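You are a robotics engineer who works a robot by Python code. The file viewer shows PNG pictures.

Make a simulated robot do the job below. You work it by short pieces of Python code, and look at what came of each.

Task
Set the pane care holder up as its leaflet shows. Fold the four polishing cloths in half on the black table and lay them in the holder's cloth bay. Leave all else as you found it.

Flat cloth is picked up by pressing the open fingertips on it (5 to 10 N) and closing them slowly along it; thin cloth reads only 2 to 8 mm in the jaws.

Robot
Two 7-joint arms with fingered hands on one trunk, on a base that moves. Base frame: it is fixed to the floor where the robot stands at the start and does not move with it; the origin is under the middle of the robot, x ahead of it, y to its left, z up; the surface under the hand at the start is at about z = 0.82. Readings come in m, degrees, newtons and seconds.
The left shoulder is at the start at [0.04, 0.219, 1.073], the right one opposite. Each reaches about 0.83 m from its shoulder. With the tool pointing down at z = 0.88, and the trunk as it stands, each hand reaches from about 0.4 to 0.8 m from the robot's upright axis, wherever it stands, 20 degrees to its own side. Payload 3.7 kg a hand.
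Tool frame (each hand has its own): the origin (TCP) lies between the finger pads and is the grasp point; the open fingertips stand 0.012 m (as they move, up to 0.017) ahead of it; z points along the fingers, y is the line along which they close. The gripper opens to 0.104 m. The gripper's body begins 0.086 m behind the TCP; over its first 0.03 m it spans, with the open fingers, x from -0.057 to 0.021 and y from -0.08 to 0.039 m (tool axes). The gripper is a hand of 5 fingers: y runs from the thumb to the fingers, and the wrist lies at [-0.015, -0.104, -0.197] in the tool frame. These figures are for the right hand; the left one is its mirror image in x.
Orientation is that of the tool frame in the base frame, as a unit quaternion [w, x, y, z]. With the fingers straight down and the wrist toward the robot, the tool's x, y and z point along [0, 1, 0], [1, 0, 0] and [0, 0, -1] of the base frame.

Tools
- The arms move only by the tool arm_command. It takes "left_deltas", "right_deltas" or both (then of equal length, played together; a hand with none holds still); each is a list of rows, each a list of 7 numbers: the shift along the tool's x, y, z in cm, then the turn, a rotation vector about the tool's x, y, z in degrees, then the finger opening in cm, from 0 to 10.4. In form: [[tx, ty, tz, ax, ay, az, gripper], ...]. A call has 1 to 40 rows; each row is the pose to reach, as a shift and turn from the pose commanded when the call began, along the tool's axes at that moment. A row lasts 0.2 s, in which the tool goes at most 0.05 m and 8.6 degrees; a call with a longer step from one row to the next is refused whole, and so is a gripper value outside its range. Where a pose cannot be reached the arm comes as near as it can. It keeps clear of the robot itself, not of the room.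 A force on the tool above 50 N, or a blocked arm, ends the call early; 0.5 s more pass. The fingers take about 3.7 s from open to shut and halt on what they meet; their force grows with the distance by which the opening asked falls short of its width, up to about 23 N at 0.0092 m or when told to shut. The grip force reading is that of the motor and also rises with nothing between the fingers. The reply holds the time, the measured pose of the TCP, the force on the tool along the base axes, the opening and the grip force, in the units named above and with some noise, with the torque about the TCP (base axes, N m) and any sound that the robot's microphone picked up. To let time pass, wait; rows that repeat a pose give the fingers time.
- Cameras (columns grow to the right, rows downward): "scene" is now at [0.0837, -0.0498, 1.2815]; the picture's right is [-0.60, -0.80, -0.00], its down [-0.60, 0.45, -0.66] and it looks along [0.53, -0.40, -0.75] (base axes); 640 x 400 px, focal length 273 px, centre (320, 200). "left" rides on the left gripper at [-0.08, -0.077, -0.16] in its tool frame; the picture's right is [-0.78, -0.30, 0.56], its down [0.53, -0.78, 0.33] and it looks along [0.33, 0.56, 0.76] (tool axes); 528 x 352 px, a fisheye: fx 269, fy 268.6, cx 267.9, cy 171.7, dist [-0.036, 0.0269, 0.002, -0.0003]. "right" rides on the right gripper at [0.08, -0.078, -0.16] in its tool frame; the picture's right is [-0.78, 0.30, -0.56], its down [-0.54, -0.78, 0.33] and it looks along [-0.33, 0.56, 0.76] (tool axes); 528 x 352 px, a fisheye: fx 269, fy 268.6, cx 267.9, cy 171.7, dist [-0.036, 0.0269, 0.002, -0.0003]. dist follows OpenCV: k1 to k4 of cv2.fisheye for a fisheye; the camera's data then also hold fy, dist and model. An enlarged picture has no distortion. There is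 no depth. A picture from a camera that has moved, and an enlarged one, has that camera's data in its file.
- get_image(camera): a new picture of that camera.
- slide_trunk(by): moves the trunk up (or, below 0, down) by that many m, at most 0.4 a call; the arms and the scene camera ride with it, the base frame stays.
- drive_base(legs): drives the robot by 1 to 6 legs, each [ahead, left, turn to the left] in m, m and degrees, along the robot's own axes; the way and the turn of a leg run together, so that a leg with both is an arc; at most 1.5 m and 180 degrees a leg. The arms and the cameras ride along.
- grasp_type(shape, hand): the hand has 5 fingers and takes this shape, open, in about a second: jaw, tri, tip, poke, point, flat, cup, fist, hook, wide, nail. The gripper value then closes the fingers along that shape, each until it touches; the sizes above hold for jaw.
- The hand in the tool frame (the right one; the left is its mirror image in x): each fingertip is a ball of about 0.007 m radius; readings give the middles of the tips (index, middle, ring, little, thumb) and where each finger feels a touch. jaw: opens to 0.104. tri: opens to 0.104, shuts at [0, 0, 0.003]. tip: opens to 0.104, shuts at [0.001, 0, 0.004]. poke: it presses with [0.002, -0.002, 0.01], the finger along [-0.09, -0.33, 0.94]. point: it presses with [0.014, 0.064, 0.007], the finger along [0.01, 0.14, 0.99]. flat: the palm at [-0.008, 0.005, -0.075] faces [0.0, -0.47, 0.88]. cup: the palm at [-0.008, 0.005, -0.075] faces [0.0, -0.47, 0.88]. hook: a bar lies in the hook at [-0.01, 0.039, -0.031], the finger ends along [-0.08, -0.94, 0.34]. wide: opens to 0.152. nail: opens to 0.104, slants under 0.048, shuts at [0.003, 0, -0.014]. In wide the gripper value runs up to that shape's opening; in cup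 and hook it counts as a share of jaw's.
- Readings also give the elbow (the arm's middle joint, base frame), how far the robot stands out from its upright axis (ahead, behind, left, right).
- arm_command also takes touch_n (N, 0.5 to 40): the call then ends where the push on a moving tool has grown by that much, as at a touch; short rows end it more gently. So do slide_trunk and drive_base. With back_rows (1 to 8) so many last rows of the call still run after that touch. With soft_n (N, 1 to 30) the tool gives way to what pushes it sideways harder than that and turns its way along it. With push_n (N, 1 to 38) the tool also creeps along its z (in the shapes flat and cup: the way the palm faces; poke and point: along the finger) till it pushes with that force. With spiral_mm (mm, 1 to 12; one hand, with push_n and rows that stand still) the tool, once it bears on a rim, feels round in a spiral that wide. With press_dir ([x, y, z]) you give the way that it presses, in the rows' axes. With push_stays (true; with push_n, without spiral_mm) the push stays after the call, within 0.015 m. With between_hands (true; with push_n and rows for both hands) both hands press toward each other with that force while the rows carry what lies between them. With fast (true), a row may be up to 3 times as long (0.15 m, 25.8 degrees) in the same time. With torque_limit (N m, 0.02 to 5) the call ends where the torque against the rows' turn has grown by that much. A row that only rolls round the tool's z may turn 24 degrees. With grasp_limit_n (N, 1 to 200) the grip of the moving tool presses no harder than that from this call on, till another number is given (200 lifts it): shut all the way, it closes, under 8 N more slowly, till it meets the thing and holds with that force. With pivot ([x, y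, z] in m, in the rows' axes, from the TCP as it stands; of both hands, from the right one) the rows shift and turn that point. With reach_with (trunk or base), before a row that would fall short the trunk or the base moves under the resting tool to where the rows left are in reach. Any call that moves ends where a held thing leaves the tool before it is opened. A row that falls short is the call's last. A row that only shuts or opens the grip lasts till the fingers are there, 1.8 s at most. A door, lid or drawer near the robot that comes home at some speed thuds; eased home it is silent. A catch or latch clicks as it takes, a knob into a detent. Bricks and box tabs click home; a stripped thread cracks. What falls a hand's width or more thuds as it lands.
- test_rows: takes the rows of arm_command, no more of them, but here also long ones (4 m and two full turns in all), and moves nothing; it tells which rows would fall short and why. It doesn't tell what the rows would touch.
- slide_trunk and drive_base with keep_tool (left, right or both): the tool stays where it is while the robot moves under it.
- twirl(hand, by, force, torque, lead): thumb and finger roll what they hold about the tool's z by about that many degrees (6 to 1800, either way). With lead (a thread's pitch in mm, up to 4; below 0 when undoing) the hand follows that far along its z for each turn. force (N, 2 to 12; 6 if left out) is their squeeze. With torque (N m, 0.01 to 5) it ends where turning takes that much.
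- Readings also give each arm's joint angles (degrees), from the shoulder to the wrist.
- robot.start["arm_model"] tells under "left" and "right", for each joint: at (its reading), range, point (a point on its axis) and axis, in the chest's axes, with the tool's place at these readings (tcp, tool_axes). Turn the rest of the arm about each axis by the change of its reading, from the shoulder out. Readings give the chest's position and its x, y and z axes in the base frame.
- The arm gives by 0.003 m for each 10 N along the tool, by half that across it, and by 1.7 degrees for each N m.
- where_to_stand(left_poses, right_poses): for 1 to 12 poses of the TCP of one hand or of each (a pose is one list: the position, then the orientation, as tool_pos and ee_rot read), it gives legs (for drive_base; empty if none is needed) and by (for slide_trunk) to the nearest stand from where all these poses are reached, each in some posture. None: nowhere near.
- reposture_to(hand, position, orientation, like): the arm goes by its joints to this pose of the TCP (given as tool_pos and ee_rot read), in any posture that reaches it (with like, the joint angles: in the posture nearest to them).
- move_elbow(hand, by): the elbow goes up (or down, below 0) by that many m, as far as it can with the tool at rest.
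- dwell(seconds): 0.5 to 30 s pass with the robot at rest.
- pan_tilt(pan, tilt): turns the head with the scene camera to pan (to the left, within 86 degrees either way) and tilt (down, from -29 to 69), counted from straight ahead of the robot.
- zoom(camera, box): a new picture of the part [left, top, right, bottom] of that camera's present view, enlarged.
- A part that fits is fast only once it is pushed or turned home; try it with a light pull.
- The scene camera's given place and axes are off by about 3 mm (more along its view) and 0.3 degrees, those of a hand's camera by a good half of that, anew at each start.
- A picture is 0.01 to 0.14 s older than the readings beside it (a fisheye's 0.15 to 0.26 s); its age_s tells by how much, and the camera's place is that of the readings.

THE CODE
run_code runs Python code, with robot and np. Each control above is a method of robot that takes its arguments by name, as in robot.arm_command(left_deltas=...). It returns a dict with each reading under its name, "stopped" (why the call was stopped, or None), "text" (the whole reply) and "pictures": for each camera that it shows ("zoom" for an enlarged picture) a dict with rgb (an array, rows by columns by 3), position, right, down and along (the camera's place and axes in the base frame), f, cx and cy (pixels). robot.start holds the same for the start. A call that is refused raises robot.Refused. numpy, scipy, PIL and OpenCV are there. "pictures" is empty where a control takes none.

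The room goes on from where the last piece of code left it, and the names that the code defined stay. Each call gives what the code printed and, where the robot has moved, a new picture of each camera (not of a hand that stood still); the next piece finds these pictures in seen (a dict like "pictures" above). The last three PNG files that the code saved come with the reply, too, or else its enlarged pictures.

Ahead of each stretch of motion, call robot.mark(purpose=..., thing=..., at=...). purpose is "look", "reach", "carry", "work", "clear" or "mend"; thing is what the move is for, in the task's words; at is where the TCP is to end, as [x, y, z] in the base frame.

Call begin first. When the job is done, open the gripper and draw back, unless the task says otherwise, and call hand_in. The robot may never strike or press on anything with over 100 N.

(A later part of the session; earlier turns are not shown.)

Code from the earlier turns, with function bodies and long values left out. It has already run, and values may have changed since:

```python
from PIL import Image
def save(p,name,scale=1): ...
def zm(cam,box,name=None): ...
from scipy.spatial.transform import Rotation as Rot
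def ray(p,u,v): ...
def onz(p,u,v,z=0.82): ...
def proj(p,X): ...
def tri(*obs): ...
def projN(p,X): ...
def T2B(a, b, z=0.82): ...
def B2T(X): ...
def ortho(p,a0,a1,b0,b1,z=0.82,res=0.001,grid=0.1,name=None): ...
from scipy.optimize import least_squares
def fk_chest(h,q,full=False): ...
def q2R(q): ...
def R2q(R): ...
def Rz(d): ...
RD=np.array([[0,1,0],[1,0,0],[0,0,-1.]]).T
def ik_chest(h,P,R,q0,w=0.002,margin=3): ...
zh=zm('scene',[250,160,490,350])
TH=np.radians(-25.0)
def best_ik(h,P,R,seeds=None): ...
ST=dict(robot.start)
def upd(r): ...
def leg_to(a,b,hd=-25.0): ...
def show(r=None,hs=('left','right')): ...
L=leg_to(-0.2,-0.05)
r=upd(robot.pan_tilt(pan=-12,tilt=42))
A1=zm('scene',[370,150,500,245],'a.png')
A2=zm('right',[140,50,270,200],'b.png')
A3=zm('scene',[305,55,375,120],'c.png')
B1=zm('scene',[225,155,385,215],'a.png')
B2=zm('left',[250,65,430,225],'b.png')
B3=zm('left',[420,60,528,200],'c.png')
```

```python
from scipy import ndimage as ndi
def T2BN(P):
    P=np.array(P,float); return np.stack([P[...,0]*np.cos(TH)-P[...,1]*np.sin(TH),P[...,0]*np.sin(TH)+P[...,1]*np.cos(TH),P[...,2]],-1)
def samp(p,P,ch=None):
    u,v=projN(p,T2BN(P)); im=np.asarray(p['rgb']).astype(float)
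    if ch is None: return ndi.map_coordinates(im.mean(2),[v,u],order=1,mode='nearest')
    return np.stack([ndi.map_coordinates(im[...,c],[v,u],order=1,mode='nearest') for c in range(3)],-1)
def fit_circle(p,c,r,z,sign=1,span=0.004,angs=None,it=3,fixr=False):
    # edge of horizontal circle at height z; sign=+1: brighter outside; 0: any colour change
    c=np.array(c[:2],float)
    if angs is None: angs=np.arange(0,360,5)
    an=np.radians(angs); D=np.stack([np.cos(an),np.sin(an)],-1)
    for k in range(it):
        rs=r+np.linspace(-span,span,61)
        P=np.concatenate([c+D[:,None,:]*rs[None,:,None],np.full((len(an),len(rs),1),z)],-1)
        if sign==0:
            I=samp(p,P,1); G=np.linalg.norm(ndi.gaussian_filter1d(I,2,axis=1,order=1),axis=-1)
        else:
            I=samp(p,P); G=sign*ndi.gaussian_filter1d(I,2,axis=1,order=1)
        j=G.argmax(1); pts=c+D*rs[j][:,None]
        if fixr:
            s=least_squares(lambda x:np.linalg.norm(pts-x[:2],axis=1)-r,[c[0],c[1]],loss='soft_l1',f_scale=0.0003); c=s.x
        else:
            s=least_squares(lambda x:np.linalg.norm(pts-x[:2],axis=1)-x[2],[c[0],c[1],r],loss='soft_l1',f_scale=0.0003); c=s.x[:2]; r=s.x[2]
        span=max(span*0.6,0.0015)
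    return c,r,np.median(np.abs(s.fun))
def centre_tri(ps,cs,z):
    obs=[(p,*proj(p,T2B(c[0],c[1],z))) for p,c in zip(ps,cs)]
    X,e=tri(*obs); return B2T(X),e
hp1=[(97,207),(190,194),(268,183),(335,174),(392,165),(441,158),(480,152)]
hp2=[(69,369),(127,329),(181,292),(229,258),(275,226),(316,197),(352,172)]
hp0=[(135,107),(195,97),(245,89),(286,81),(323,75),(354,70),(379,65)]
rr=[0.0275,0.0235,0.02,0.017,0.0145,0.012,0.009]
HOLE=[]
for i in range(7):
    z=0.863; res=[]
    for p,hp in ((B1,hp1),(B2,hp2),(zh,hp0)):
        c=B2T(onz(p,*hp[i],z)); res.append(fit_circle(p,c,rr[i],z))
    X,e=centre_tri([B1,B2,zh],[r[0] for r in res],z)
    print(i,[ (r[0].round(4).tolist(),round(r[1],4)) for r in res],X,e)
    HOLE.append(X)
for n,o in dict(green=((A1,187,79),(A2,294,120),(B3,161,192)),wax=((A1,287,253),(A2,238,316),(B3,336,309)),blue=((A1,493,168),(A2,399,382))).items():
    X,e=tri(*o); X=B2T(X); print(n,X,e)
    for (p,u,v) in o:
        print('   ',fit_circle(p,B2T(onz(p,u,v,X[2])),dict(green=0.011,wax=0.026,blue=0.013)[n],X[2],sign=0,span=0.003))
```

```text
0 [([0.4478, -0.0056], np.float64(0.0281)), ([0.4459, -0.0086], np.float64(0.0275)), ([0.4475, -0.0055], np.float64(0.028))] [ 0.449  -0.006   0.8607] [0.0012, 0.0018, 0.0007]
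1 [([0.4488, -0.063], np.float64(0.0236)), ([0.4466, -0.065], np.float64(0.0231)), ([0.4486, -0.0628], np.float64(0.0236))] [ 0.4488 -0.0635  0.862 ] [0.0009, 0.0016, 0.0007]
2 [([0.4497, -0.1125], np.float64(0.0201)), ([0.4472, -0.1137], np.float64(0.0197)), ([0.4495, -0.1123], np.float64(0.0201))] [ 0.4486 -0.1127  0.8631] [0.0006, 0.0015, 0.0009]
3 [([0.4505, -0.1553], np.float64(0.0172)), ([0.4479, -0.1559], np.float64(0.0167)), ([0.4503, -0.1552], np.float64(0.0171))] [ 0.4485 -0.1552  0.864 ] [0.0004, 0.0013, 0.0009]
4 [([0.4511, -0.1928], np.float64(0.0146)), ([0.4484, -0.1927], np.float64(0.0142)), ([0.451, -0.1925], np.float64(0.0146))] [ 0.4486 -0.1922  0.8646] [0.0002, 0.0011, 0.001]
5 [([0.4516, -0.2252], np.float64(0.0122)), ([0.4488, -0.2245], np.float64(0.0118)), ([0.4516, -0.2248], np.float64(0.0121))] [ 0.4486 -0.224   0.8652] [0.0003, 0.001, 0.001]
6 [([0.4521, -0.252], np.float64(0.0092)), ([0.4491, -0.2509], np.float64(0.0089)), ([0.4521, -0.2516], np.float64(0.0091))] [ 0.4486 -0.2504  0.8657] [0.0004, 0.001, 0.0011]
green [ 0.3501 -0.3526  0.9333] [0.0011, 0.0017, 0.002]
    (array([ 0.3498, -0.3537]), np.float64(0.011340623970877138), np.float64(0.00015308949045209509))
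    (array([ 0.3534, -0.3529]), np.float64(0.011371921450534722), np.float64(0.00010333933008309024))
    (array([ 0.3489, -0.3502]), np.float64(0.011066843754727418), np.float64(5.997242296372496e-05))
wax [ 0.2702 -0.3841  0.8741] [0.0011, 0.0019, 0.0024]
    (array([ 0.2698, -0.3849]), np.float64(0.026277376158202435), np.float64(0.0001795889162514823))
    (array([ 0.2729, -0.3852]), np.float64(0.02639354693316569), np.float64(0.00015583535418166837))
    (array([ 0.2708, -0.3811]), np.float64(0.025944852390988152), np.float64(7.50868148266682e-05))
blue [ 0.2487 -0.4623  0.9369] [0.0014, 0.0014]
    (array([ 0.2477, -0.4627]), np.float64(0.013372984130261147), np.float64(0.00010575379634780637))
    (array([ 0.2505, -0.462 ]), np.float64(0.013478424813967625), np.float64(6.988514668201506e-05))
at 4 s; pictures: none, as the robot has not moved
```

```python
from scipy.spatial.transform import Slerp
RT=Rz(-25.0)
def ORI(yaw=0,pitch=0,roll=0):
    # table-frame orientation; pitch>0: fingers swing forward (away); roll>0: fingers swing to the left
    return Rz(yaw)@Rot.from_euler('y',-pitch,degrees=True).as_matrix()@Rot.from_euler('x',roll,degrees=True).as_matrix()@RD
def meas(h): return B2T(ST[h+'_tool_pos']), RT.T@q2R(ST[h+'_ee_rot'])
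CMD={}; GRIP={'left':10.4,'right':10.4}
def cur(h):
    P,R=meas(h)
    if h in CMD:
        Pc,Rc=CMD[h]
        if np.linalg.norm(Pc-P)<0.004 and Rot.from_matrix(Rc@R.T).magnitude()<np.radians(2): return Pc.copy(),Rc.copy()
    return P,R
def dense(h,wps,blend=0.04):
    P0,R0=cur(h); Ps=[P0];Rs=[R0];Gs=[GRIP[h]]
    for w in wps:
        Ps.append(np.array(w[0],float)); Rs.append(w[1] if len(w)>1 and w[1] is not None else Rs[-1]); Gs.append(w[2] if len(w)>2 and w[2] is not None else Gs[-1])
    Ps=np.array(Ps); RR=Rot.from_matrix(np.array(Rs))
    L=[max(np.linalg.norm(Ps[i+1]-Ps[i]),(RR[i+1]*RR[i].inv()).magnitude()*0.33,1e-4) for i in range(len(Ps)-1)]
    s=np.concatenate([[0],np.cumsum(L)]); S=np.linspace(0,s[-1],801)
    P=np.stack([np.interp(S,s,Ps[:,k]) for k in range(3)],-1)
    for i in range(1,len(Ps)-1):
        d=min(blend,L[i-1]/2,L[i]/2); m=(S>s[i]-d)&(S<s[i]+d); t=((S[m]-(s[i]-d))/(2*d))[:,None]
        A=Ps[i]+(Ps[i-1]-Ps[i])*d/L[i-1]; C=Ps[i]+(Ps[i+1]-Ps[i])*d/L[i]
        P[m]=(1-t)**2*A+2*t*(1-t)*Ps[i]+t*t*C
    return S,P,Slerp(s,RR),np.interp(S,s,Gs)
def prof(n,ramp=2.0):
    t=(np.arange(n)+0.5); v=np.minimum(1,np.minimum(t/ramp,(n-t)/ramp)); return np.cumsum(v)/v.sum()
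def nrows(Ltot,step,ramp=2.0):
    n=1
    while np.max(np.diff(np.concatenate([[0],prof(n,ramp)])))*Ltot>step: n+=1
    return n
def torows(h,poses):
    P0,R0=cur(h); rows=[]
    for P,R,g in poses:
        rows.append([float(x) for x in np.concatenate([R0.T@(np.array(P)-P0)*100,Rot.from_matrix(R0.T@R).as_rotvec(degrees=True),[g]])])
    return rows
def plan(d,step=0.042,blend=0.04,hold=0,ramp=2.0):
    D={h:dense(h,w,blend) for h,w in d.items()}
    n=max(nrows(v[0][-1],step,ramp) for v in D.values()); f=prof(n,ramp); out={}
    for h,(S,P,sl,G) in D.items():
        ss=np.clip(f*S[-1],0,S[-1]*(1-1e-9))
        out[h]=[(np.array([np.interp(x,S,P[:,k]) for k in range(3)]),sl(x).as_matrix(),round(float(np.interp(x,S,G)),2)) for x in ss]
        out[h]+= [out[h][-1]]*hold
    return out
def test(d,**k):
    pl=plan(d,**k)
    pl={h:(p if len(p)<=40 else [p[i] for i in np.linspace(0,len(p)-1,40).astype(int)]) for h,p in pl.items()}
    r=robot.test_rows(**{h+'_deltas':torows(h,p) for h,p in pl.items()}); print(len(list(pl.values())[0]),r['text']); return r
def run(pl,quiet=False,**k):
    n=len(list(pl.values())[0])
    for i in range(0,n,40):
        part={h:p[i:i+40] for h,p in pl.items()}
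        r=upd(robot.arm_command(**{h+'_deltas':torows(h,p) for h,p in part.items()},**k))
        for h,p in part.items():
            GRIP[h]=p[-1][2]
            if r['stopped'] or 'push_n' in k or 'soft_n' in k: CMD.pop(h,None)
            else: CMD[h]=(p[-1][0],p[-1][1])
        if r['stopped']: break
    if not quiet: show(r,list(pl))
    extra=[l for l in r['text'].split('\n') if not any(l.startswith(x) for x in ('time_s','left_','right_','trunk travel','robot x','stands out','chest','head pan'))]
    if extra: print('  >>',extra)
    return r
def go(step=0.042,blend=0.04,hold=0,ramp=2.0,left=None,right=None,**k):
    d={h:w for h,w in (('left',left),('right',right)) if w is not None}
    return run(plan(d,step,blend,hold,ramp),**k)
def grip(h,g,n=1,**k):
    P,R=cur(h); return run({h:[(P,R,g)]*n},**k)
def mark(purpose,thing,P): robot.mark(purpose=purpose,thing=thing,at=[float(x) for x in T2B(*P)])
test({'right':[((0.345,-0.352,0.99),ORI(0),6)],'left':[((0.26,0.22,1.04),ORI(-30))]})
```

```text
10 every row is in reach
left fingertips at the last pose, as now bent (base frame): [[0.357, 0.04, 1.038], [0.371, 0.048, 1.037], [0.386, 0.057, 1.041], [0.397, 0.068, 1.06], [0.295, 0.139, 1.038]]
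right fingertips at the last pose, as now bent (base frame): [[0.219, -0.483, 0.988], [0.212, -0.499, 0.987], [0.205, -0.514, 0.991], [0.197, -0.527, 1.01], [0.11, -0.439, 0.989]]
at 4 s; pictures: scene
```

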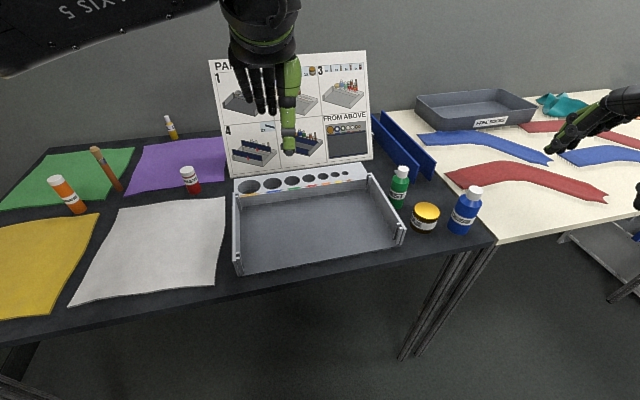

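```python
C1=zm('scene',[30,105,230,230],'a.png')
mark('reach','green mist bottle',(0.350,-0.350,0.975))
r=upd(robot.grasp_type(shape='tri',hand='right')); print(r['right_fingertips'],r['right_width'])
r=go(right=[((0.33,-0.36,1.02),ORI(0),6),((0.351,-0.350,0.975),ORI(0),5)],left=[((0.26,0.22,1.06),ORI(-30))])
print(r['right_fingertips'])
```

```text
[[0.0091, 0.0576, 0.0027], [-0.0084, 0.0588, 0.0045], [-0.0248, -0.0086, -0.0507], [-0.0376, -0.0088, -0.0557], [-0.0003, -0.0591, 0.0015]] 0.102
t 7.7 stopped None base [-0.2011 -0.0521] -24.9 chest z 1.0722
left T [0.2593 0.2209 1.0604] rv [ -0.3  -0.1 -30. ] F [-0.2 -0.1  0. ] w 0.1037 g 0.1 q [103.7, 65.8, -70.9, 105.5, -83.3, 82.2, -167.0] elb [-0.02  0.45  1.11]
right T [ 0.3508 -0.3494  0.9763] rv [ 0.1  0.1 -0.1] F [0.1 0.  0.1] w 0.0492 g 0.1 q [-49.7, 125.1, 53.7, 98.2, 86.8, -56.6, 43.8] elb [-0.   -0.52  1.19]
  >> ["left joints allow a turn about the tool's z of: [0.0, -160.0]", "right joints allow a turn about the tool's z of: [80.0, -100.0]"]
[[0.01, 0.0317, 0.0032], [-0.0095, 0.0311, 0.0036], [-0.0252, -0.0072, -0.0547], [-0.0368, -0.0081, -0.0616], [-0.001, -0.0334, 0.0026]]
at 8 s; pictures: scene, right, left, a.png
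```

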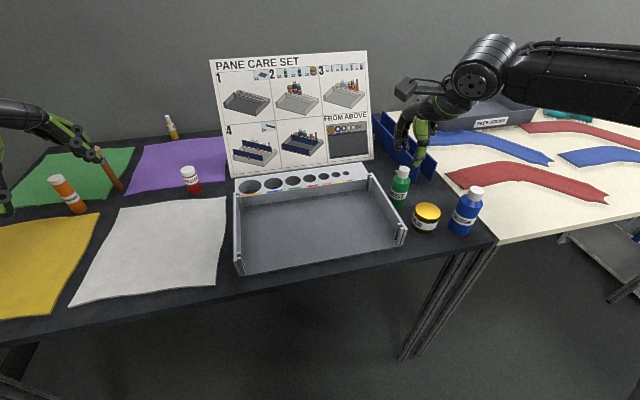

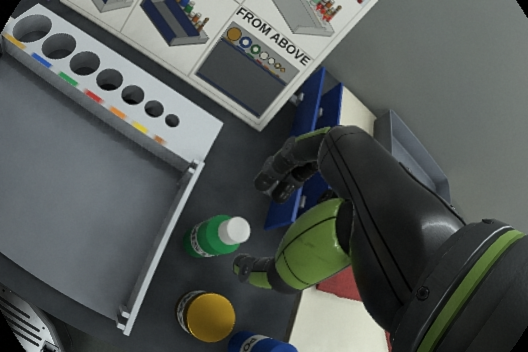

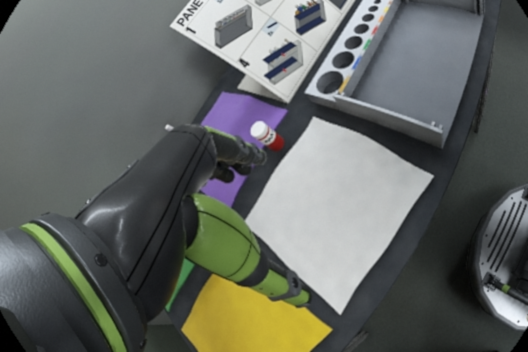

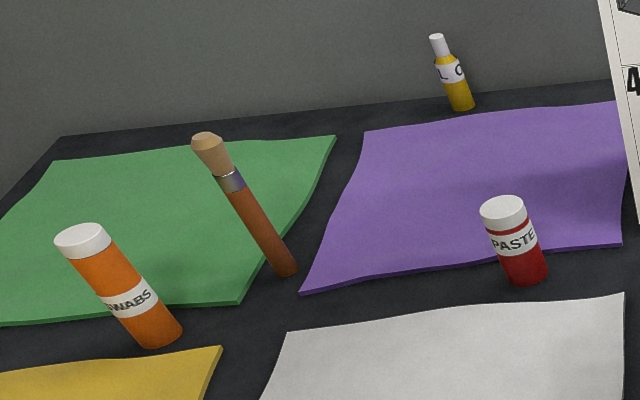

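```python
from PIL import ImageDraw
def zat(cam,P,half=40,name=None,base=None):
    base=base or robot.get_image(camera=cam)['pictures'][cam]
    u,v=proj(base,T2B(*P)); H,W=base['rgb'].shape[:2]
    hw=half*(1.6 if cam=='scene' else 1); hh=half
    u=min(max(u,hw),W-hw); v=min(max(v,hh),H-hh)
    return zm(cam,[int(u-hw),int(v-hh),int(u+hw),int(v+hh)],name)
def overlay(p,name,circles=(),pts=(),lines=(),scale=1.5):
    im=Image.fromarray(np.asarray(p['rgb']).astype('uint8')); im=im.resize((int(im.width*scale),int(im.height*scale)),Image.BICUBIC); d=ImageDraw.Draw(im)
    f=lambda P:[((a+0.5)*scale-0.5,(b+0.5)*scale-0.5) for a,b in zip(*projN(p,T2BN(P)))]
    for c in circles:
        an=np.linspace(0,2*np.pi,49); P=np.stack([c[0]+c[3]*np.cos(an),c[1]+c[3]*np.sin(an),np.full_like(an,c[2])],-1)
        for (x,y) in f(P): d.point((x,y),fill=(255,0,0)); d.point((x+1,y),fill=(255,0,0))
    for x,y in (f(np.array(pts)) if len(pts) else []):
        d.line([(x-5,y),(x+5,y)],fill=(255,0,255)); d.line([(x,y-5),(x,y+5)],fill=(255,0,255))
    for l in lines:
        l=np.array(l,float); P=np.concatenate([np.linspace(l[i],l[i+1],10) for i in range(len(l)-1)]); d.line(f(P),fill=(255,80,0))
    im.save(name)
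def tips(h):
    P,R=meas(h); return np.array([P+R@np.array(t) for t in ST[h+'_fingertips']])
HOLE=np.array([[0.4477,-0.0056],[0.4487,-0.0629],[0.4496,-0.1124],[0.4504,-0.1552],[0.4511,-0.1926],[0.4516,-0.2250],[0.4521,-0.2518]]); HR=[0.028,0.0236,0.0201,0.0172,0.0146,0.0122,0.0092]; ZR=0.863
G1=zat('right',(0.35,-0.353,0.95),70)
print('hand',fit_circle(G1,(0.351,-0.353),0.0113,0.933,sign=0,span=0.005,it=5))
G2=zat('scene',(0.35,-0.353,0.95),30)
print('scene',fit_circle(G2,(0.351,-0.353),0.0113,0.933,sign=0,span=0.003))
overlay(G1,'a.png',circles=[(0.3498,-0.3537,0.933,0.0113)],pts=tips('right'))
overlay(G2,'b.png',circles=[(0.3498,-0.3537,0.933,0.0113)],pts=tips('right'))
G3=zat('right',(0.45,-0.19,0.863),70)
for i in range(3,7): print(i,fit_circle(G3,HOLE[i],HR[i],ZR,span=0.005,it=5),HOLE[i])
```

```text
hand (array([ 0.3521, -0.352 ]), np.float64(0.011403213846257766), np.float64(5.0822376944262976e-05))
scene (array([ 0.3501, -0.3539]), np.float64(0.011326162080541482), np.float64(0.0001198650044634689))
3 (array([ 0.4519, -0.1507]), np.float64(0.01738058180799743), np.float64(5.244018850850303e-05)) [ 0.4504 -0.1552]
4 (array([ 0.4527, -0.1885]), np.float64(0.014861959627617778), np.float64(5.516944581033037e-05)) [ 0.4511 -0.1926]
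5 (array([ 0.4535, -0.2212]), np.float64(0.01237997594467141), np.float64(5.402522674351987e-05)) [ 0.4516 -0.225 ]
6 (array([ 0.454 , -0.2484]), np.float64(0.009340922607125107), np.float64(5.13913129523251e-05)) [ 0.4521 -0.2518]
at 8 s; pictures: a.png, b.png
```

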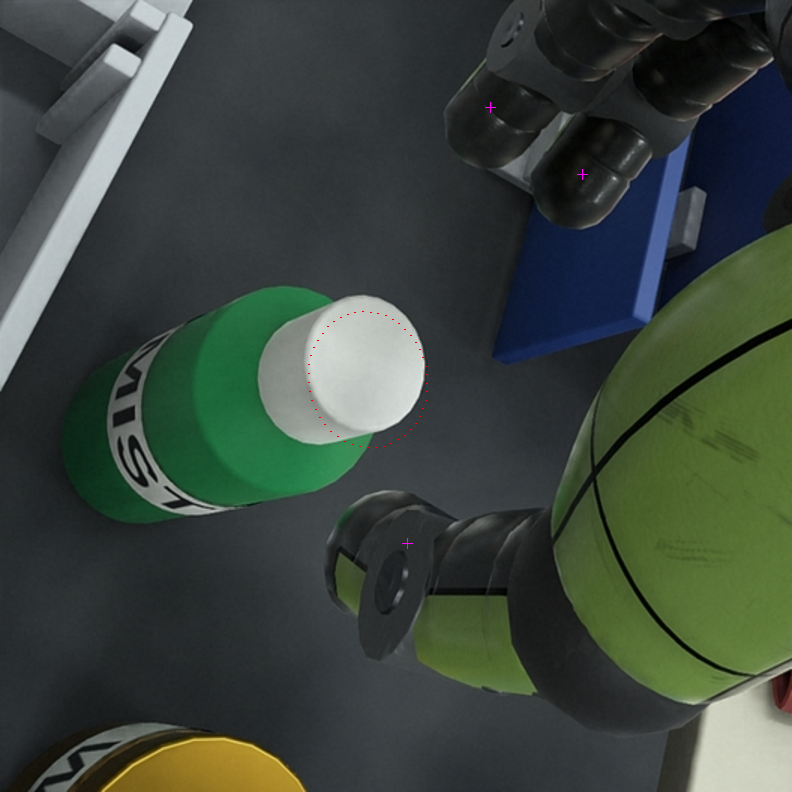

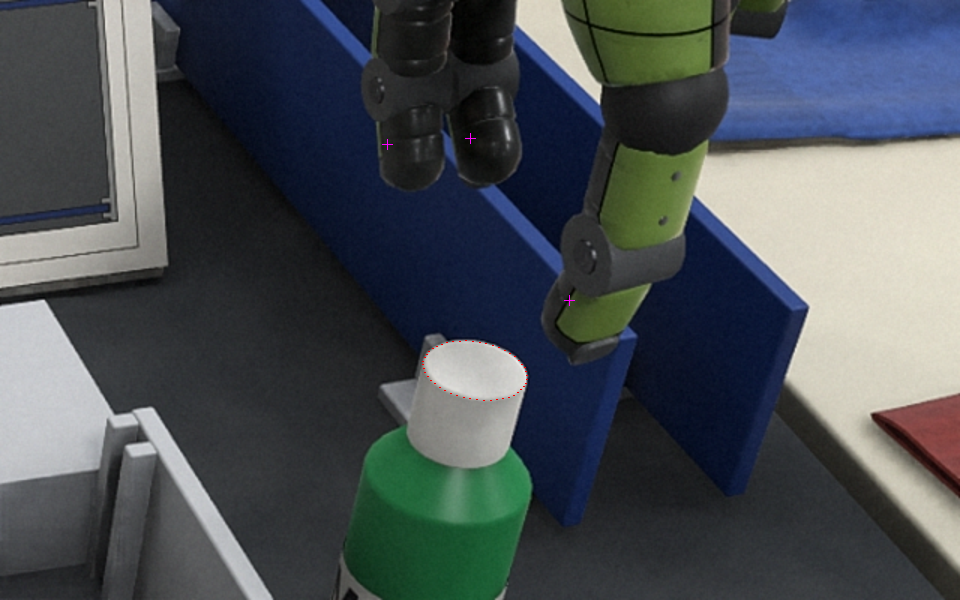

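```python
mark('reach','green mist bottle',(0.351,-0.3505,0.929))
r=go(right=[((0.351,-0.3505,0.929),ORI(0),4.2)],step=0.02)
r=grip('right',1.0,n=1,grasp_limit_n=12)
print(r['text'])
```

```text
t 8.8 stopped None base [-0.2012 -0.052 ] -24.9 chest z 1.0717
right T [ 0.3502 -0.3497  0.9307] rv [ 0.1  0.1 -0.1] F [ 0.2 -0.1  0.2] w 0.042 g 0.1 q [-51.0, 125.6, 47.3, 100.5, 82.4, -49.6, 48.6] elb [-0.   -0.52  1.18]
  >> ["right joints allow a turn about the tool's z of: [80.0, -100.0]"]
t 10.1 stopped None base [-0.2011 -0.0521] -24.9 chest z 1.0717
right T [ 0.3501 -0.3498  0.9302] rv [ 0.1  0.1 -0.1] F [ 0.2 -0.1  0. ] w 0.0192 g 11.7 q [-51.0, 125.5, 47.3, 100.6, 82.4, -49.6, 48.7] elb [-0.   -0.52  1.18]
  >> ["right joints allow a turn about the tool's z of: [80.0, -100.0]"]
time_s: 10.1
left_tool_pos: [0.3284, 0.0904, 1.0604]
left_ee_rot: [0.002, 0.954, 0.301, -0.002]
left_ft_force: [-0.1, 0.0, 0.1]
left_mean force: [-0.17, 0.03, 0.06]
left_torque: [0.0, -0.01, 0.01]
left_width: 0.1037
left_finger_force: 0.0
left_shape: jaw
left_fingertips: [[-0.0057, 0.0576, 0.0031], [0.0113, 0.0597, 0.0043], [0.0276, 0.0599, 0.0003], [0.0434, 0.0571, -0.0192], [0.0002, -0.0594, 0.0014]]
left_joint angles: [103.7, 65.7, -70.9, 105.4, -83.3, 82.3, -167.0]
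left_elbow: [0.1729, 0.418, 1.114]
right_tool_pos: [0.1695, -0.465, 0.9302]
right_ee_rot: [-0.001, 0.844, 0.537, 0.0]
right_ft_force: [0.1, -0.2, 0.0]
right_mean force: [0.07, -0.13, 0.19]
right_torque: [0.02, 0.02, 0.02]
right_width: 0.0192
right_finger_force: 11.7
right_shape: tri
right_fingertips: [[0.009, 0.015, 0.0034], [-0.0084, 0.0161, 0.0026], [-0.0247, -0.0072, -0.0606], [-0.0361, -0.0074, -0.0663], [-0.0001, -0.015, 0.0022]]
right_touch: [[0.0061, 0.0109, 0.0041], [-0.0063, 0.0117, 0.0028], -, -, [-0.0003, -0.0086, 0.0019]]
right_joint angles: [-51.0, 125.5, 47.3, 100.6, 82.4, -49.6, 48.7]
right_elbow: [-0.2189, -0.469, 1.185]
right joints allow a turn about the tool's z of: [80.0, -100.0]
trunk travel left (down, up): [-0.31, 0.161]
robot x, y, heading: [-0.2043, 0.0378, -24.9]
stands out: [0.61, 0.39, 0.57, 0.55]
chest position: [-0.2019, 0.0406, 1.0717]
chest axes: [[0.9068, -0.4217, -0.0016], [0.4217, 0.9068, 0.0], [0.0014, -0.0006, 1.0]]
head pan, tilt: [-12.1, 42.1]
at 10 s; pictures: scene, right
```

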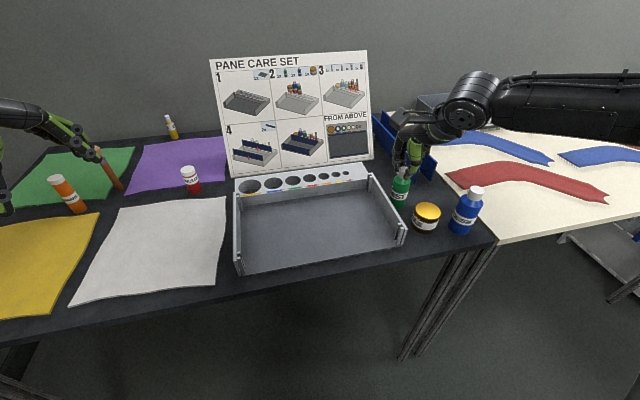

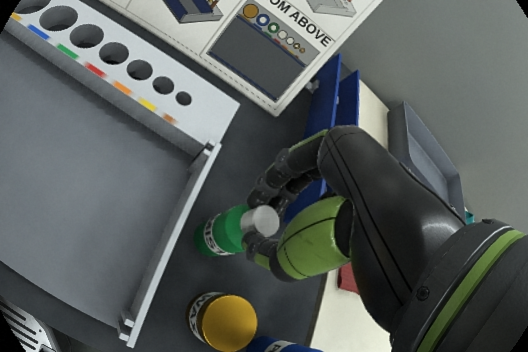

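```python
mark('carry','green mist bottle',(0.450,-0.109,0.935))
r=go(right=[((0.351,-0.3505,1.015),),((0.44,-0.13,1.015),),((0.4505,-0.1085,0.977),)],blend=0.035)
def cyl(c,r,z0,z1): return [(c[0],c[1],z0,r),(c[0],c[1],z1,r)]
H1=zat('right',(0.45,-0.112,0.88),45); H2=zat('scene',(0.45,-0.112,0.885),22)
overlay(H1,'a.png',circles=[(*HOLE[2],ZR,HR[2])]); overlay(H2,'b.png',circles=[(*HOLE[2],ZR,HR[2])])
```

```text
t 12.2 stopped None base [-0.2011 -0.0521] -24.9 chest z 1.0722
right T [ 0.4083 -0.2068  1.0162] rv [-0.3  0.  -0.2] F [ 0.1 -0.  -1.5] w 0.0178 g 12.2 q [-66.4, 146.6, 79.8, 82.2, 80.6, -71.3, 51.5] elb [ 0.09 -0.43  1.18]
  >> ['right hand out of reach, approached as far as the arm can: row 7 (row 7: joint 1, 2 at its end (1 is at the shoulder); short by 0.006 m and 0.0 degrees)', "right joints allow a turn about the tool's z of: [0.0, -50.0]"]
at 12 s; pictures: scene, right, a.png, b.png
```

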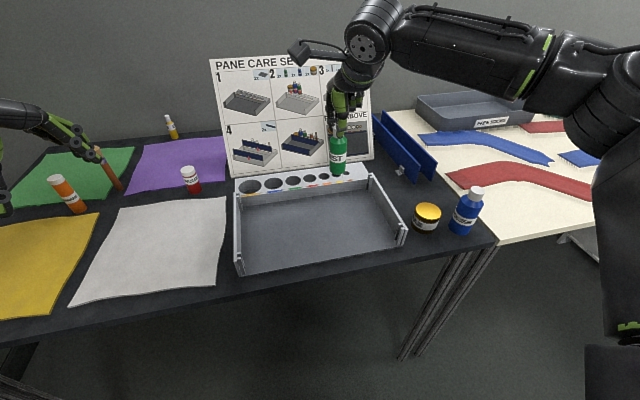

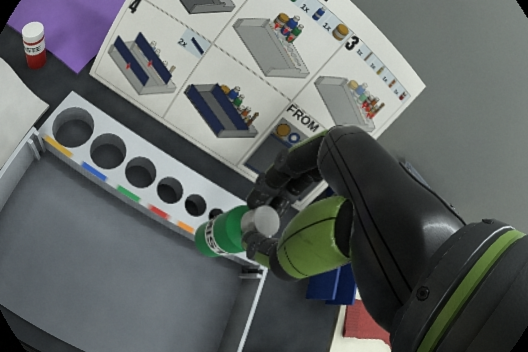

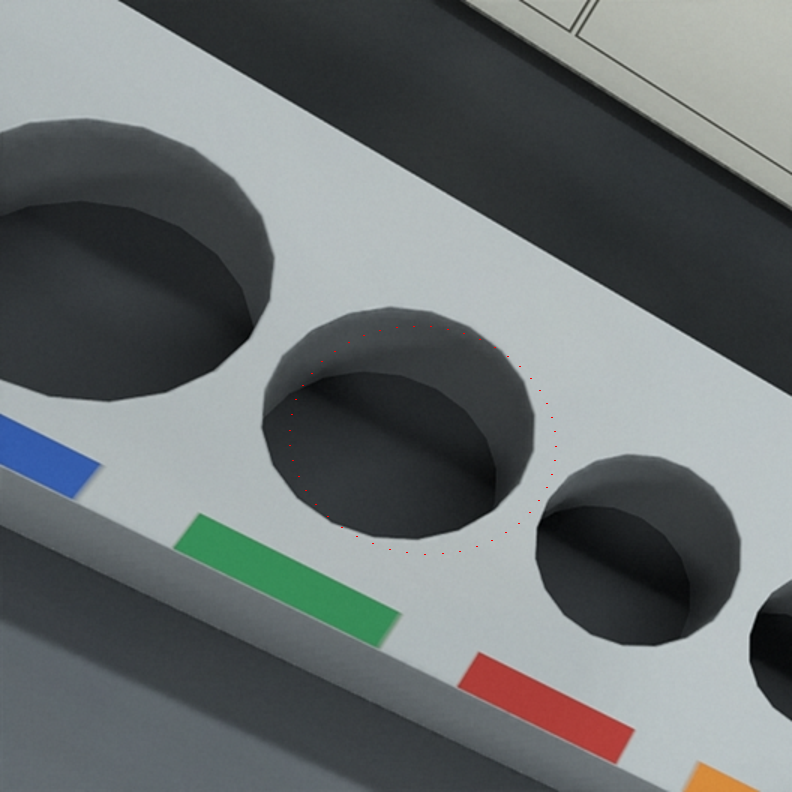

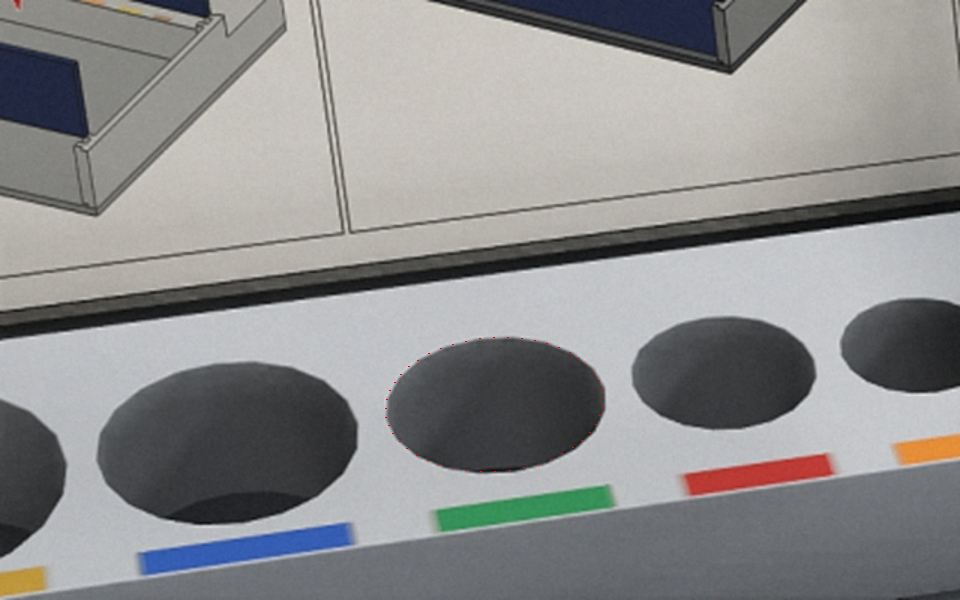

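```python
def chest():
    C=np.array(ST['chest position']); A=np.array(ST['chest axes'])
    x,y,hd=ST['robot x, y, heading']
    Rc=A if np.linalg.norm(A-Rz(hd))<np.linalg.norm(A.T-Rz(hd)) else A.T
    return B2T(C),RT.T@Rc
def fkT(h,q,full=False):
    C,Rc=chest(); P,Q,pts=fk_chest(h,q,True)
    return (C+Rc@P,Rc@Q,[C+Rc@p for p in pts]) if full else (C+Rc@P,Rc@Q)
def ikT(h,P,R,q0,**k):
    C,Rc=chest(); return ik_chest(h,Rc.T@(np.array(P)-C),Rc.T@R,q0,**k)
q0=np.array(ST['right_joint angles']); print(fkT('right',q0)[0],meas('right')[0])
def jpath(h,q0,q1,n=9):
    for t in np.linspace(0,1,n):
        P,R,pts=fkT(h,np.array(q0)+(np.array(q1)-np.array(q0))*t,True); print('   ',round(t,2),P.round(3),'z-axis',R[:,2].round(2),'y-axis',R[:,1].round(2),'elbow',pts[3].round(2))
for seed in ([45,20,-20,80,20,-100,20],[65,30,-50,80,50,-90,50],[90,30,-80,80,70,-80,60]):
    q1,e,a=ikT('right',(0.43,-0.12,1.04),ORI(0),seed); print(q1.round(0),e,a); jpath('right',q0,q1)
```

```text
[ 0.4078 -0.2047  1.0178] [ 0.4083 -0.2068  1.0162]
[  79.   -1.  -25.   68.   16. -106.   25.] 4.50786342232608e-06 0.0016121634802944548
    0.0 [ 0.408 -0.205  1.018] z-axis [ 0. -0. -1.] y-axis [ 1. -0.  0.] elbow [ 0.09 -0.42  1.18]
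    0.12 [ 0.393 -0.455  1.116] z-axis [ 0.15 -0.18 -0.97] y-axis [ 0.9  -0.39  0.2 ] elbow [ 0.   -0.5   1.21]
    0.25 [ 0.288 -0.655  1.13 ] z-axis [ 0.14 -0.2  -0.97] y-axis [ 0.68 -0.69  0.24] elbow [-0.09 -0.56  1.17]
    0.38 [ 0.19  -0.758  1.041] z-axis [ 0.09 -0.07 -0.99] y-axis [ 0.49 -0.86  0.1 ] elbow [-0.14 -0.58  1.09]
    0.5 [ 0.172 -0.752  0.905] z-axis [ 0.04  0.17 -0.99] y-axis [ 0.45 -0.89 -0.13] elbow [-0.13 -0.57  0.99]
    0.62 [ 0.241 -0.649  0.807] z-axis [-0.04  0.36 -0.93] y-axis [ 0.56 -0.77 -0.32] elbow [-0.07 -0.53  0.92]
    0.75 [ 0.349 -0.486  0.803] z-axis [-0.14  0.41 -0.9 ] y-axis [ 0.75 -0.55 -0.36] elbow [ 0.03 -0.45  0.9 ]
    0.88 [ 0.427 -0.3    0.894] z-axis [-0.17  0.27 -0.95] y-axis [ 0.93 -0.28 -0.24] elbow [ 0.11 -0.36  0.94]
    1.0 [ 0.43 -0.12  1.04] z-axis [ 0. -0. -1.] y-axis [ 1. -0.  0.] elbow [ 0.15 -0.25  1.03]
[ 90.  12. -54.  68.  47. -96.  41.] 4.279330877792522e-06 0.0015855019252731734
    0.0 [ 0.408 -0.205  1.018] z-axis [ 0. -0. -1.] y-axis [ 1. -0.  0.] elbow [ 0.09 -0.42  1.18]
    0.12 [ 0.393 -0.441  1.106] z-axis [ 0.12 -0.14 -0.98] y-axis [ 0.9  -0.39  0.17] elbow [ 0.01 -0.5   1.22]
    0.25 [ 0.3   -0.628  1.119] z-axis [ 0.14 -0.12 -0.98] y-axis [ 0.69 -0.7   0.18] elbow [-0.08 -0.55  1.19]
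    0.38 [ 0.218 -0.722  1.038] z-axis [ 0.13  0.04 -0.99] y-axis [ 0.52 -0.85  0.03] elbow [-0.14 -0.58  1.12]
    0.5 [ 0.211 -0.709  0.918] z-axis [ 0.1   0.28 -0.96] y-axis [ 0.49 -0.85 -0.2 ] elbow [-0.13 -0.58  1.03]
    0.62 [ 0.28  -0.604  0.838] z-axis [ 0.02  0.46 -0.89] y-axis [ 0.61 -0.71 -0.36] elbow [-0.07 -0.55  0.96]
    0.75 [ 0.372 -0.445  0.845] z-axis [-0.11  0.49 -0.87] y-axis [ 0.79 -0.49 -0.37] elbow [ 0.03 -0.49  0.95]
    0.88 [ 0.43  -0.273  0.925] z-axis [-0.15  0.32 -0.93] y-axis [ 0.94 -0.24 -0.24] elbow [ 0.11 -0.41  0.99]
    1.0 [ 0.43 -0.12  1.04] z-axis [ 0. -0. -1.] y-axis [ 1. -0.  0.] elbow [ 0.15 -0.32  1.08]
[103.  18. -80.  68.  68. -84.  49.] 3.5249069291023186e-06 0.0013020537559125629
    0.0 [ 0.408 -0.205  1.018] z-axis [ 0. -0. -1.] y-axis [ 1. -0.  0.] elbow [ 0.09 -0.42  1.18]
    0.12 [ 0.392 -0.437  1.102] z-axis [ 0.12 -0.12 -0.99] y-axis [ 0.9  -0.4   0.15] elbow [ 0.   -0.49  1.22]
    0.25 [ 0.304 -0.618  1.111] z-axis [ 0.15 -0.06 -0.99] y-axis [ 0.69 -0.7   0.15] elbow [-0.09 -0.55  1.2 ]
    0.38 [ 0.232 -0.702  1.028] z-axis [ 0.17  0.13 -0.98] y-axis [ 0.53 -0.85 -0.02] elbow [-0.14 -0.58  1.13]
    0.5 [ 0.239 -0.675  0.914] z-axis [ 0.15  0.38 -0.91] y-axis [ 0.53 -0.81 -0.25] elbow [-0.13 -0.58  1.04]
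    0.62 [ 0.312 -0.557  0.851] z-axis [ 0.06  0.56 -0.83] y-axis [ 0.66 -0.64 -0.39] elbow [-0.06 -0.55  0.98]
    0.75 [ 0.392 -0.393  0.87 ] z-axis [-0.09  0.57 -0.82] y-axis [ 0.83 -0.41 -0.38] elbow [ 0.03 -0.5   0.98]
    0.88 [ 0.431 -0.235  0.945] z-axis [-0.15  0.37 -0.92] y-axis [ 0.96 -0.18 -0.23] elbow [ 0.11 -0.43  1.05]
    1.0 [ 0.43 -0.12  1.04] z-axis [ 0. -0. -1.] y-axis [ 1. -0.  0.] elbow [ 0.14 -0.34  1.15]
at 12 s; pictures: none, as the robot has not moved
```

```python
for da,db in [(0.0,0.13),(0.03,0.13),(0.05,0.13),(0.03,0.16),(0.05,0.16),(0.07,0.1)]:
    o=[]
    for z in (1.016,0.977,0.935):
        q1,e,a=ikT('right',(0.4505-da,-0.1085-db,z),ORI(0),q0,margin=1); o.append((q1[:3].round(0).tolist(),round(e,4)))
    print(da,db,o)
```

```text
0.0 0.13 [([-65.0, 146.0, 73.0], np.float64(0.0074)), ([-65.0, 146.0, 67.0], np.float64(0.0071)), ([-65.0, 146.0, 59.0], np.float64(0.0098))]
0.03 0.13 [([-65.0, 144.0, 76.0], np.float64(0.0)), ([-65.0, 144.0, 69.0], np.float64(0.0)), ([-65.0, 145.0, 62.0], np.float64(0.0))]
0.05 0.13 [([-65.0, 141.0, 78.0], np.float64(0.0)), ([-65.0, 141.0, 71.0], np.float64(0.0)), ([-65.0, 142.0, 64.0], np.float64(0.0))]
0.03 0.16 [([-65.0, 141.0, 76.0], np.float64(0.0)), ([-65.0, 140.0, 69.0], np.float64(0.0)), ([-65.0, 141.0, 62.0], np.float64(0.0))]
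0.05 0.16 [([-65.0, 138.0, 78.0], np.float64(0.0)), ([-65.0, 137.0, 71.0], np.float64(0.0)), ([-65.0, 138.0, 64.0], np.float64(0.0))]
0.07 0.1 [([-65.0, 143.0, 79.0], np.float64(0.0)), ([-65.0, 142.0, 73.0], np.float64(0.0)), ([-65.0, 143.0, 66.0], np.float64(0.0))]
at 12 s; pictures: none, as the robot has not moved
```

```python
mark('carry','green mist bottle',(0.450,-0.109,0.935))
r=upd(robot.drive_base(legs=[leg_to(-0.15,0.088)])); CMD.clear(); show(r)
d={'right':[((0.4505,-0.1085,0.995),ORI(0)),((0.4505,-0.1085,0.977),)]}
t=test(d)
if 'every row is in reach' in t['text']:
    r=go(step=0.03,**d)
    H1=zat('right',(0.45,-0.112,0.88),45); H2=zat('scene',(0.45,-0.112,0.885),22)
    overlay(H1,'a.png',circles=[(*HOLE[2],ZR,HR[2])]); overlay(H2,'b.png',circles=[(*HOLE[2],ZR,HR[2])])
```

```text
t 14.2 stopped None base [-0.1515  0.0883] -24.9 chest z 1.0722
left T [0.311  0.3603 1.0602] rv [ -0.2  -0.  -30. ] F [-0.2 -0.2 -0.2] w 0.1037 g 0.0 q [103.8, 65.8, -70.9, 105.6, -83.4, 82.4, -166.9] elb [0.03 0.59 1.11]
right T [ 0.4587 -0.068   1.016 ] rv [-0.3  0.  -0.2] F [ 0.   0.1 -1. ] w 0.0173 g 12.0 q [-66.3, 146.7, 79.6, 82.3, 80.6, -71.2, 51.6] elb [ 0.14 -0.29  1.18]
2 every row is in reach
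right fingertips at the last pose, as now bent (base frame): [[0.378, -0.288, 0.973], [0.373, -0.304, 0.974], [0.348, -0.31, 1.043], [0.342, -0.321, 1.048], [0.349, -0.283, 0.975]]
t 15.4 stopped None base [-0.1515  0.0882] -24.9 chest z 1.0719
right T [ 0.4503 -0.1091  0.9768] rv [-0.2 -0.  -0.2] F [ 0.3  0.  -1.2] w 0.0173 g 11.8 q [-61.0, 141.2, 65.4, 88.4, 83.5, -60.4, 52.8] elb [ 0.12 -0.31  1.19]
  >> ["right joints allow a turn about the tool's z of: [20.0, -70.0]"]
at 15 s; pictures: scene, right, left, a.png, b.png
```

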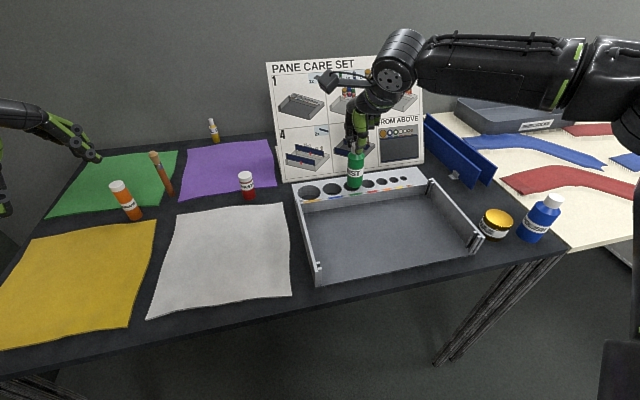

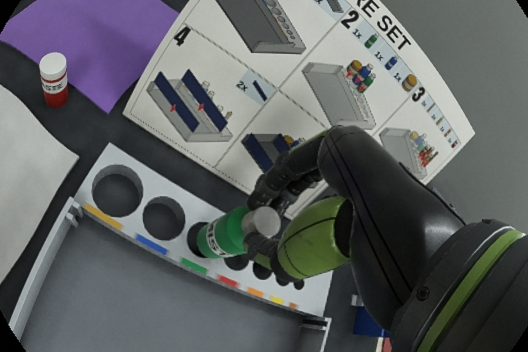

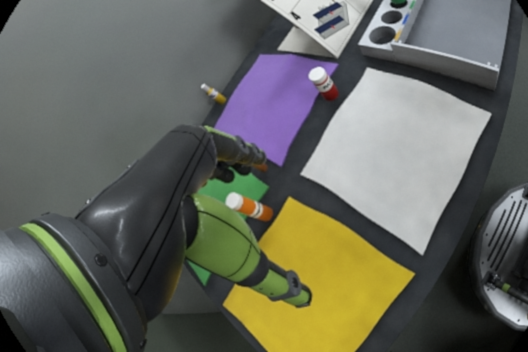

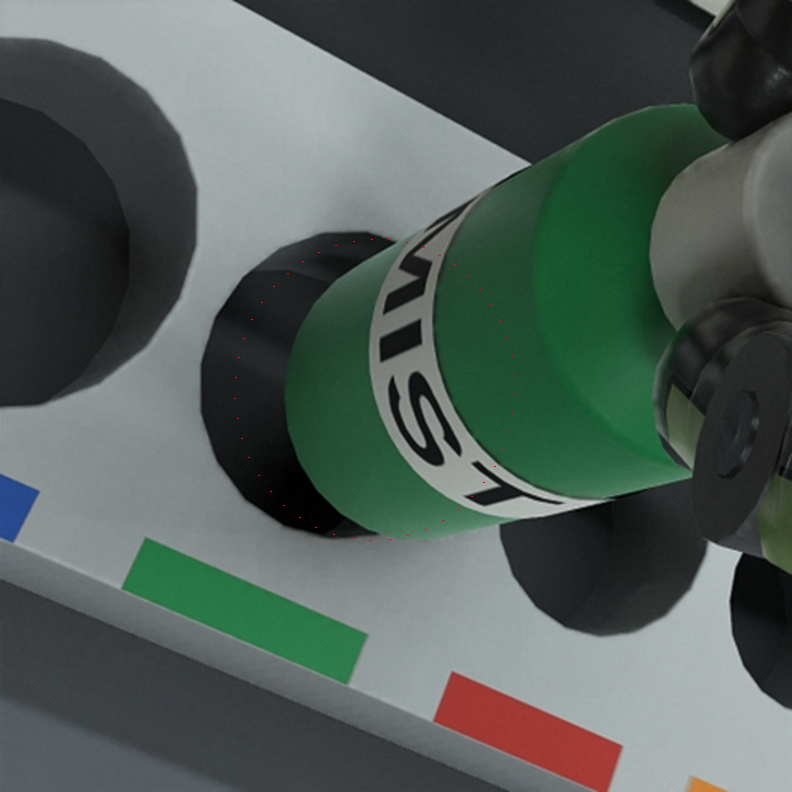

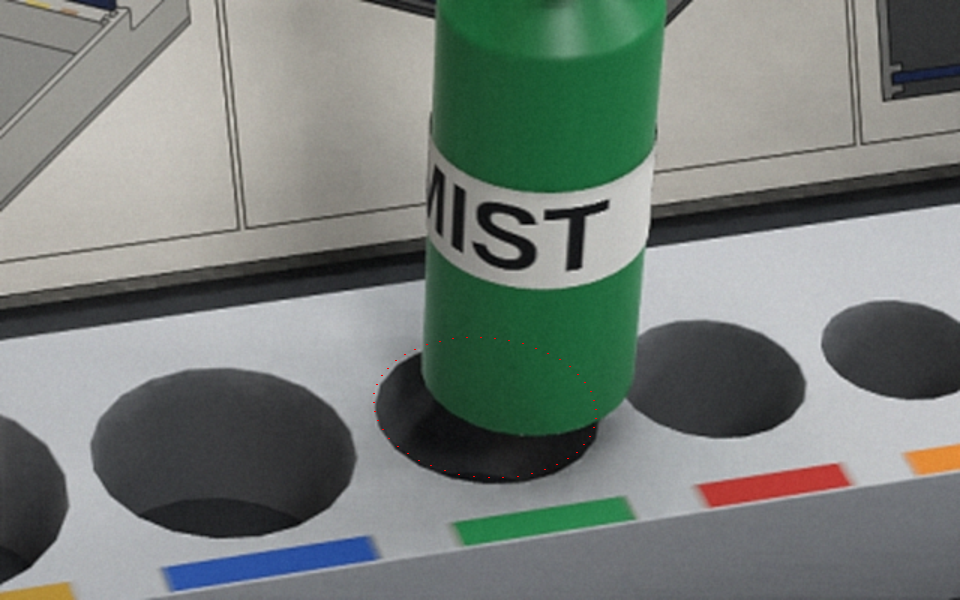

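```python
def facing(p,c,half=80,step=4):
    o=B2T(p['position']); a=np.degrees(np.arctan2(o[1]-c[1],o[0]-c[0])); return np.arange(a-half,a+half+1,step)
def rel(ps,hole,hr,foot,fr,zb,hang=None,fang=None,span=0.004,names=('a.png','b.png'),fixr=False):
    out=[]
    for i,p in enumerate(ps):
        hc=fit_circle(p,hole[i],hr,ZR,span=0.004,it=4,angs=(hang[i] if hang else facing(p,hole[i],80)),fixr=True)
        fc=fit_circle(p,foot[i],fr,zb,sign=0,span=span,it=4,angs=(fang[i] if fang else facing(p,foot[i],80)),fixr=fixr)
        o=B2T(p['position']); sl=(o[:2]-fc[0])/(o[2]-zb)
        out.append((fc[0]-hc[0],sl)); print('hole',hc[0],round(hc[2],5),'foot',fc[0],round(fc[1],4),round(fc[2],5),'off',fc[0]-hc[0],'per mm z',sl)
        overlay(p,names[i],circles=[(*hc[0],ZR,hr),(*fc[0],zb,fc[1])])
    if len(ps)>1:
        ds=out[0][1]-out[1][1]; dz=-(out[0][0]-out[1][0])@ds/(ds@ds)
        o=[a+b*dz for a,b in out]; print('foot z',zb+dz,'offset',o); return np.mean(o,0),zb+dz
zb=0.870
f1=B2T(onz(H1,425/1.5,400/1.5,zb)); f2=B2T(onz(H2,528/1.5,372/1.5,zb))
off,zf=rel([H1,H2],[HOLE[2]+[0.001,0.004],HOLE[2]],HR[2],[f1,f2],0.018,zb,hang=[np.arange(20,170,4),np.arange(90,240,4)])
```

```text
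hole [ 0.4483 -0.1079] 5e-05 foot [ 0.4497 -0.116 ] 0.0192 5e-05 off [ 0.0014 -0.0082] per mm z [-0.2913  0.3289]
hole [ 0.448  -0.1124] 5e-05 foot [ 0.4501 -0.1196] 0.0188 0.0001 off [ 0.0022 -0.0072] per mm z [-1.1823  0.4593]
foot z 0.870680228092383 offset [array([ 0.0012, -0.0079]), array([ 0.0014, -0.0069])]
at 15 s; pictures: a.png, b.png
```

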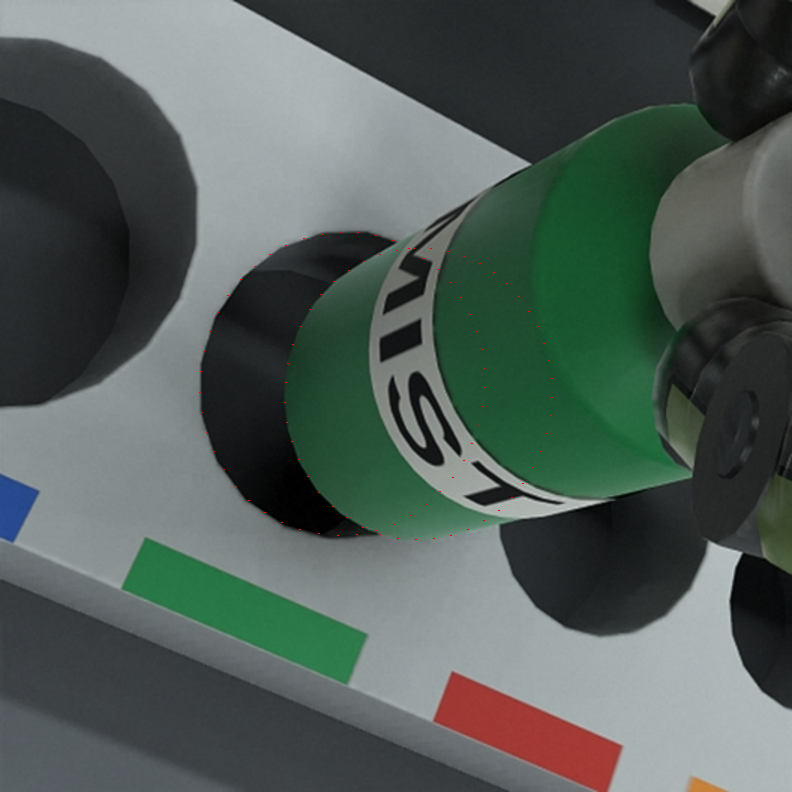

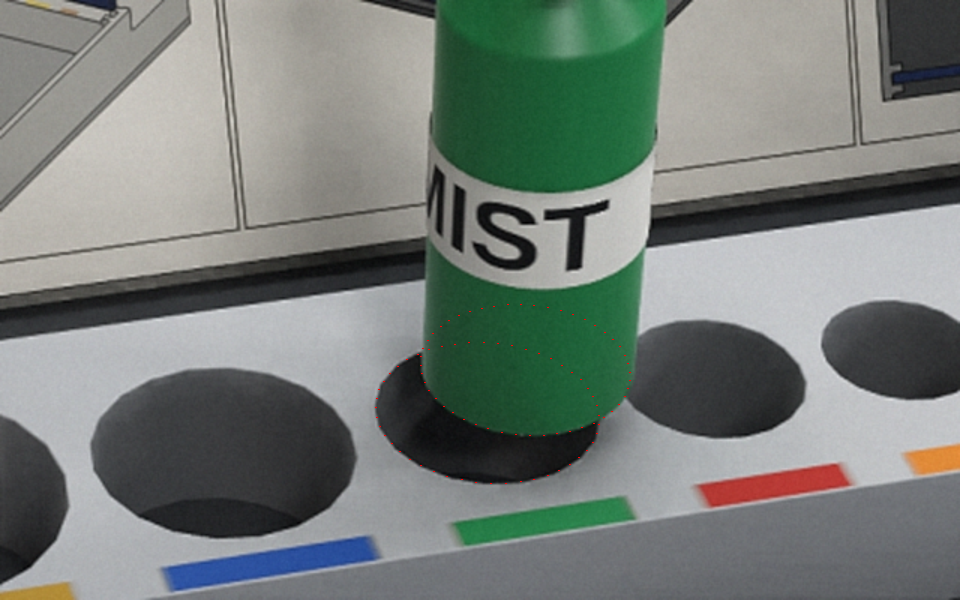

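```python
H3=zat('right',(0.45,-0.110,0.95),50); H4=zat('scene',(0.45,-0.112,0.935),40)
P,R=meas('right')
for zt in (0.979,0.982):
    c=fit_circle(H3,P[:2]+[0.001,0],0.0113,zt,sign=0,span=0.003,it=4); print(zt,c)
overlay(H3,'a.png',circles=[(*c[0],zt,c[1])],lines=[[(0.4497,-0.116,0.870),(0.4497,-0.116,0.98)]])
overlay(H4,'b.png',lines=[[(0.4501+0.0188*0.36*s,-0.1196+0.0188*0.93*s,0.870),(0.4501+0.0188*0.36*s,-0.1196+0.0188*0.93*s,0.98)] for s in (-1,0,1)],pts=tips('right'))
print(ST['right_fingertips'],ST['right_touch'])
```

```text
0.979 (array([ 0.4503, -0.1119]), np.float64(0.011589896617335487), np.float64(0.00019860445215627662))
0.982 (array([ 0.4488, -0.1103]), np.float64(0.011374536848564314), np.float64(0.00019872649800691585))
[[0.008, 0.0138, 0.0044], [-0.0095, 0.0156, 0.003], [-0.0252, -0.0038, -0.0654], [-0.0376, -0.0055, -0.0709], [-0.001, -0.0145, 0.0017]] [[0.0059, 0.0101, 0.0042], [-0.0075, 0.0116, 0.0041], None, None, [-0.0017, -0.0095, 0.0024]]
at 15 s; pictures: a.png, b.png
```

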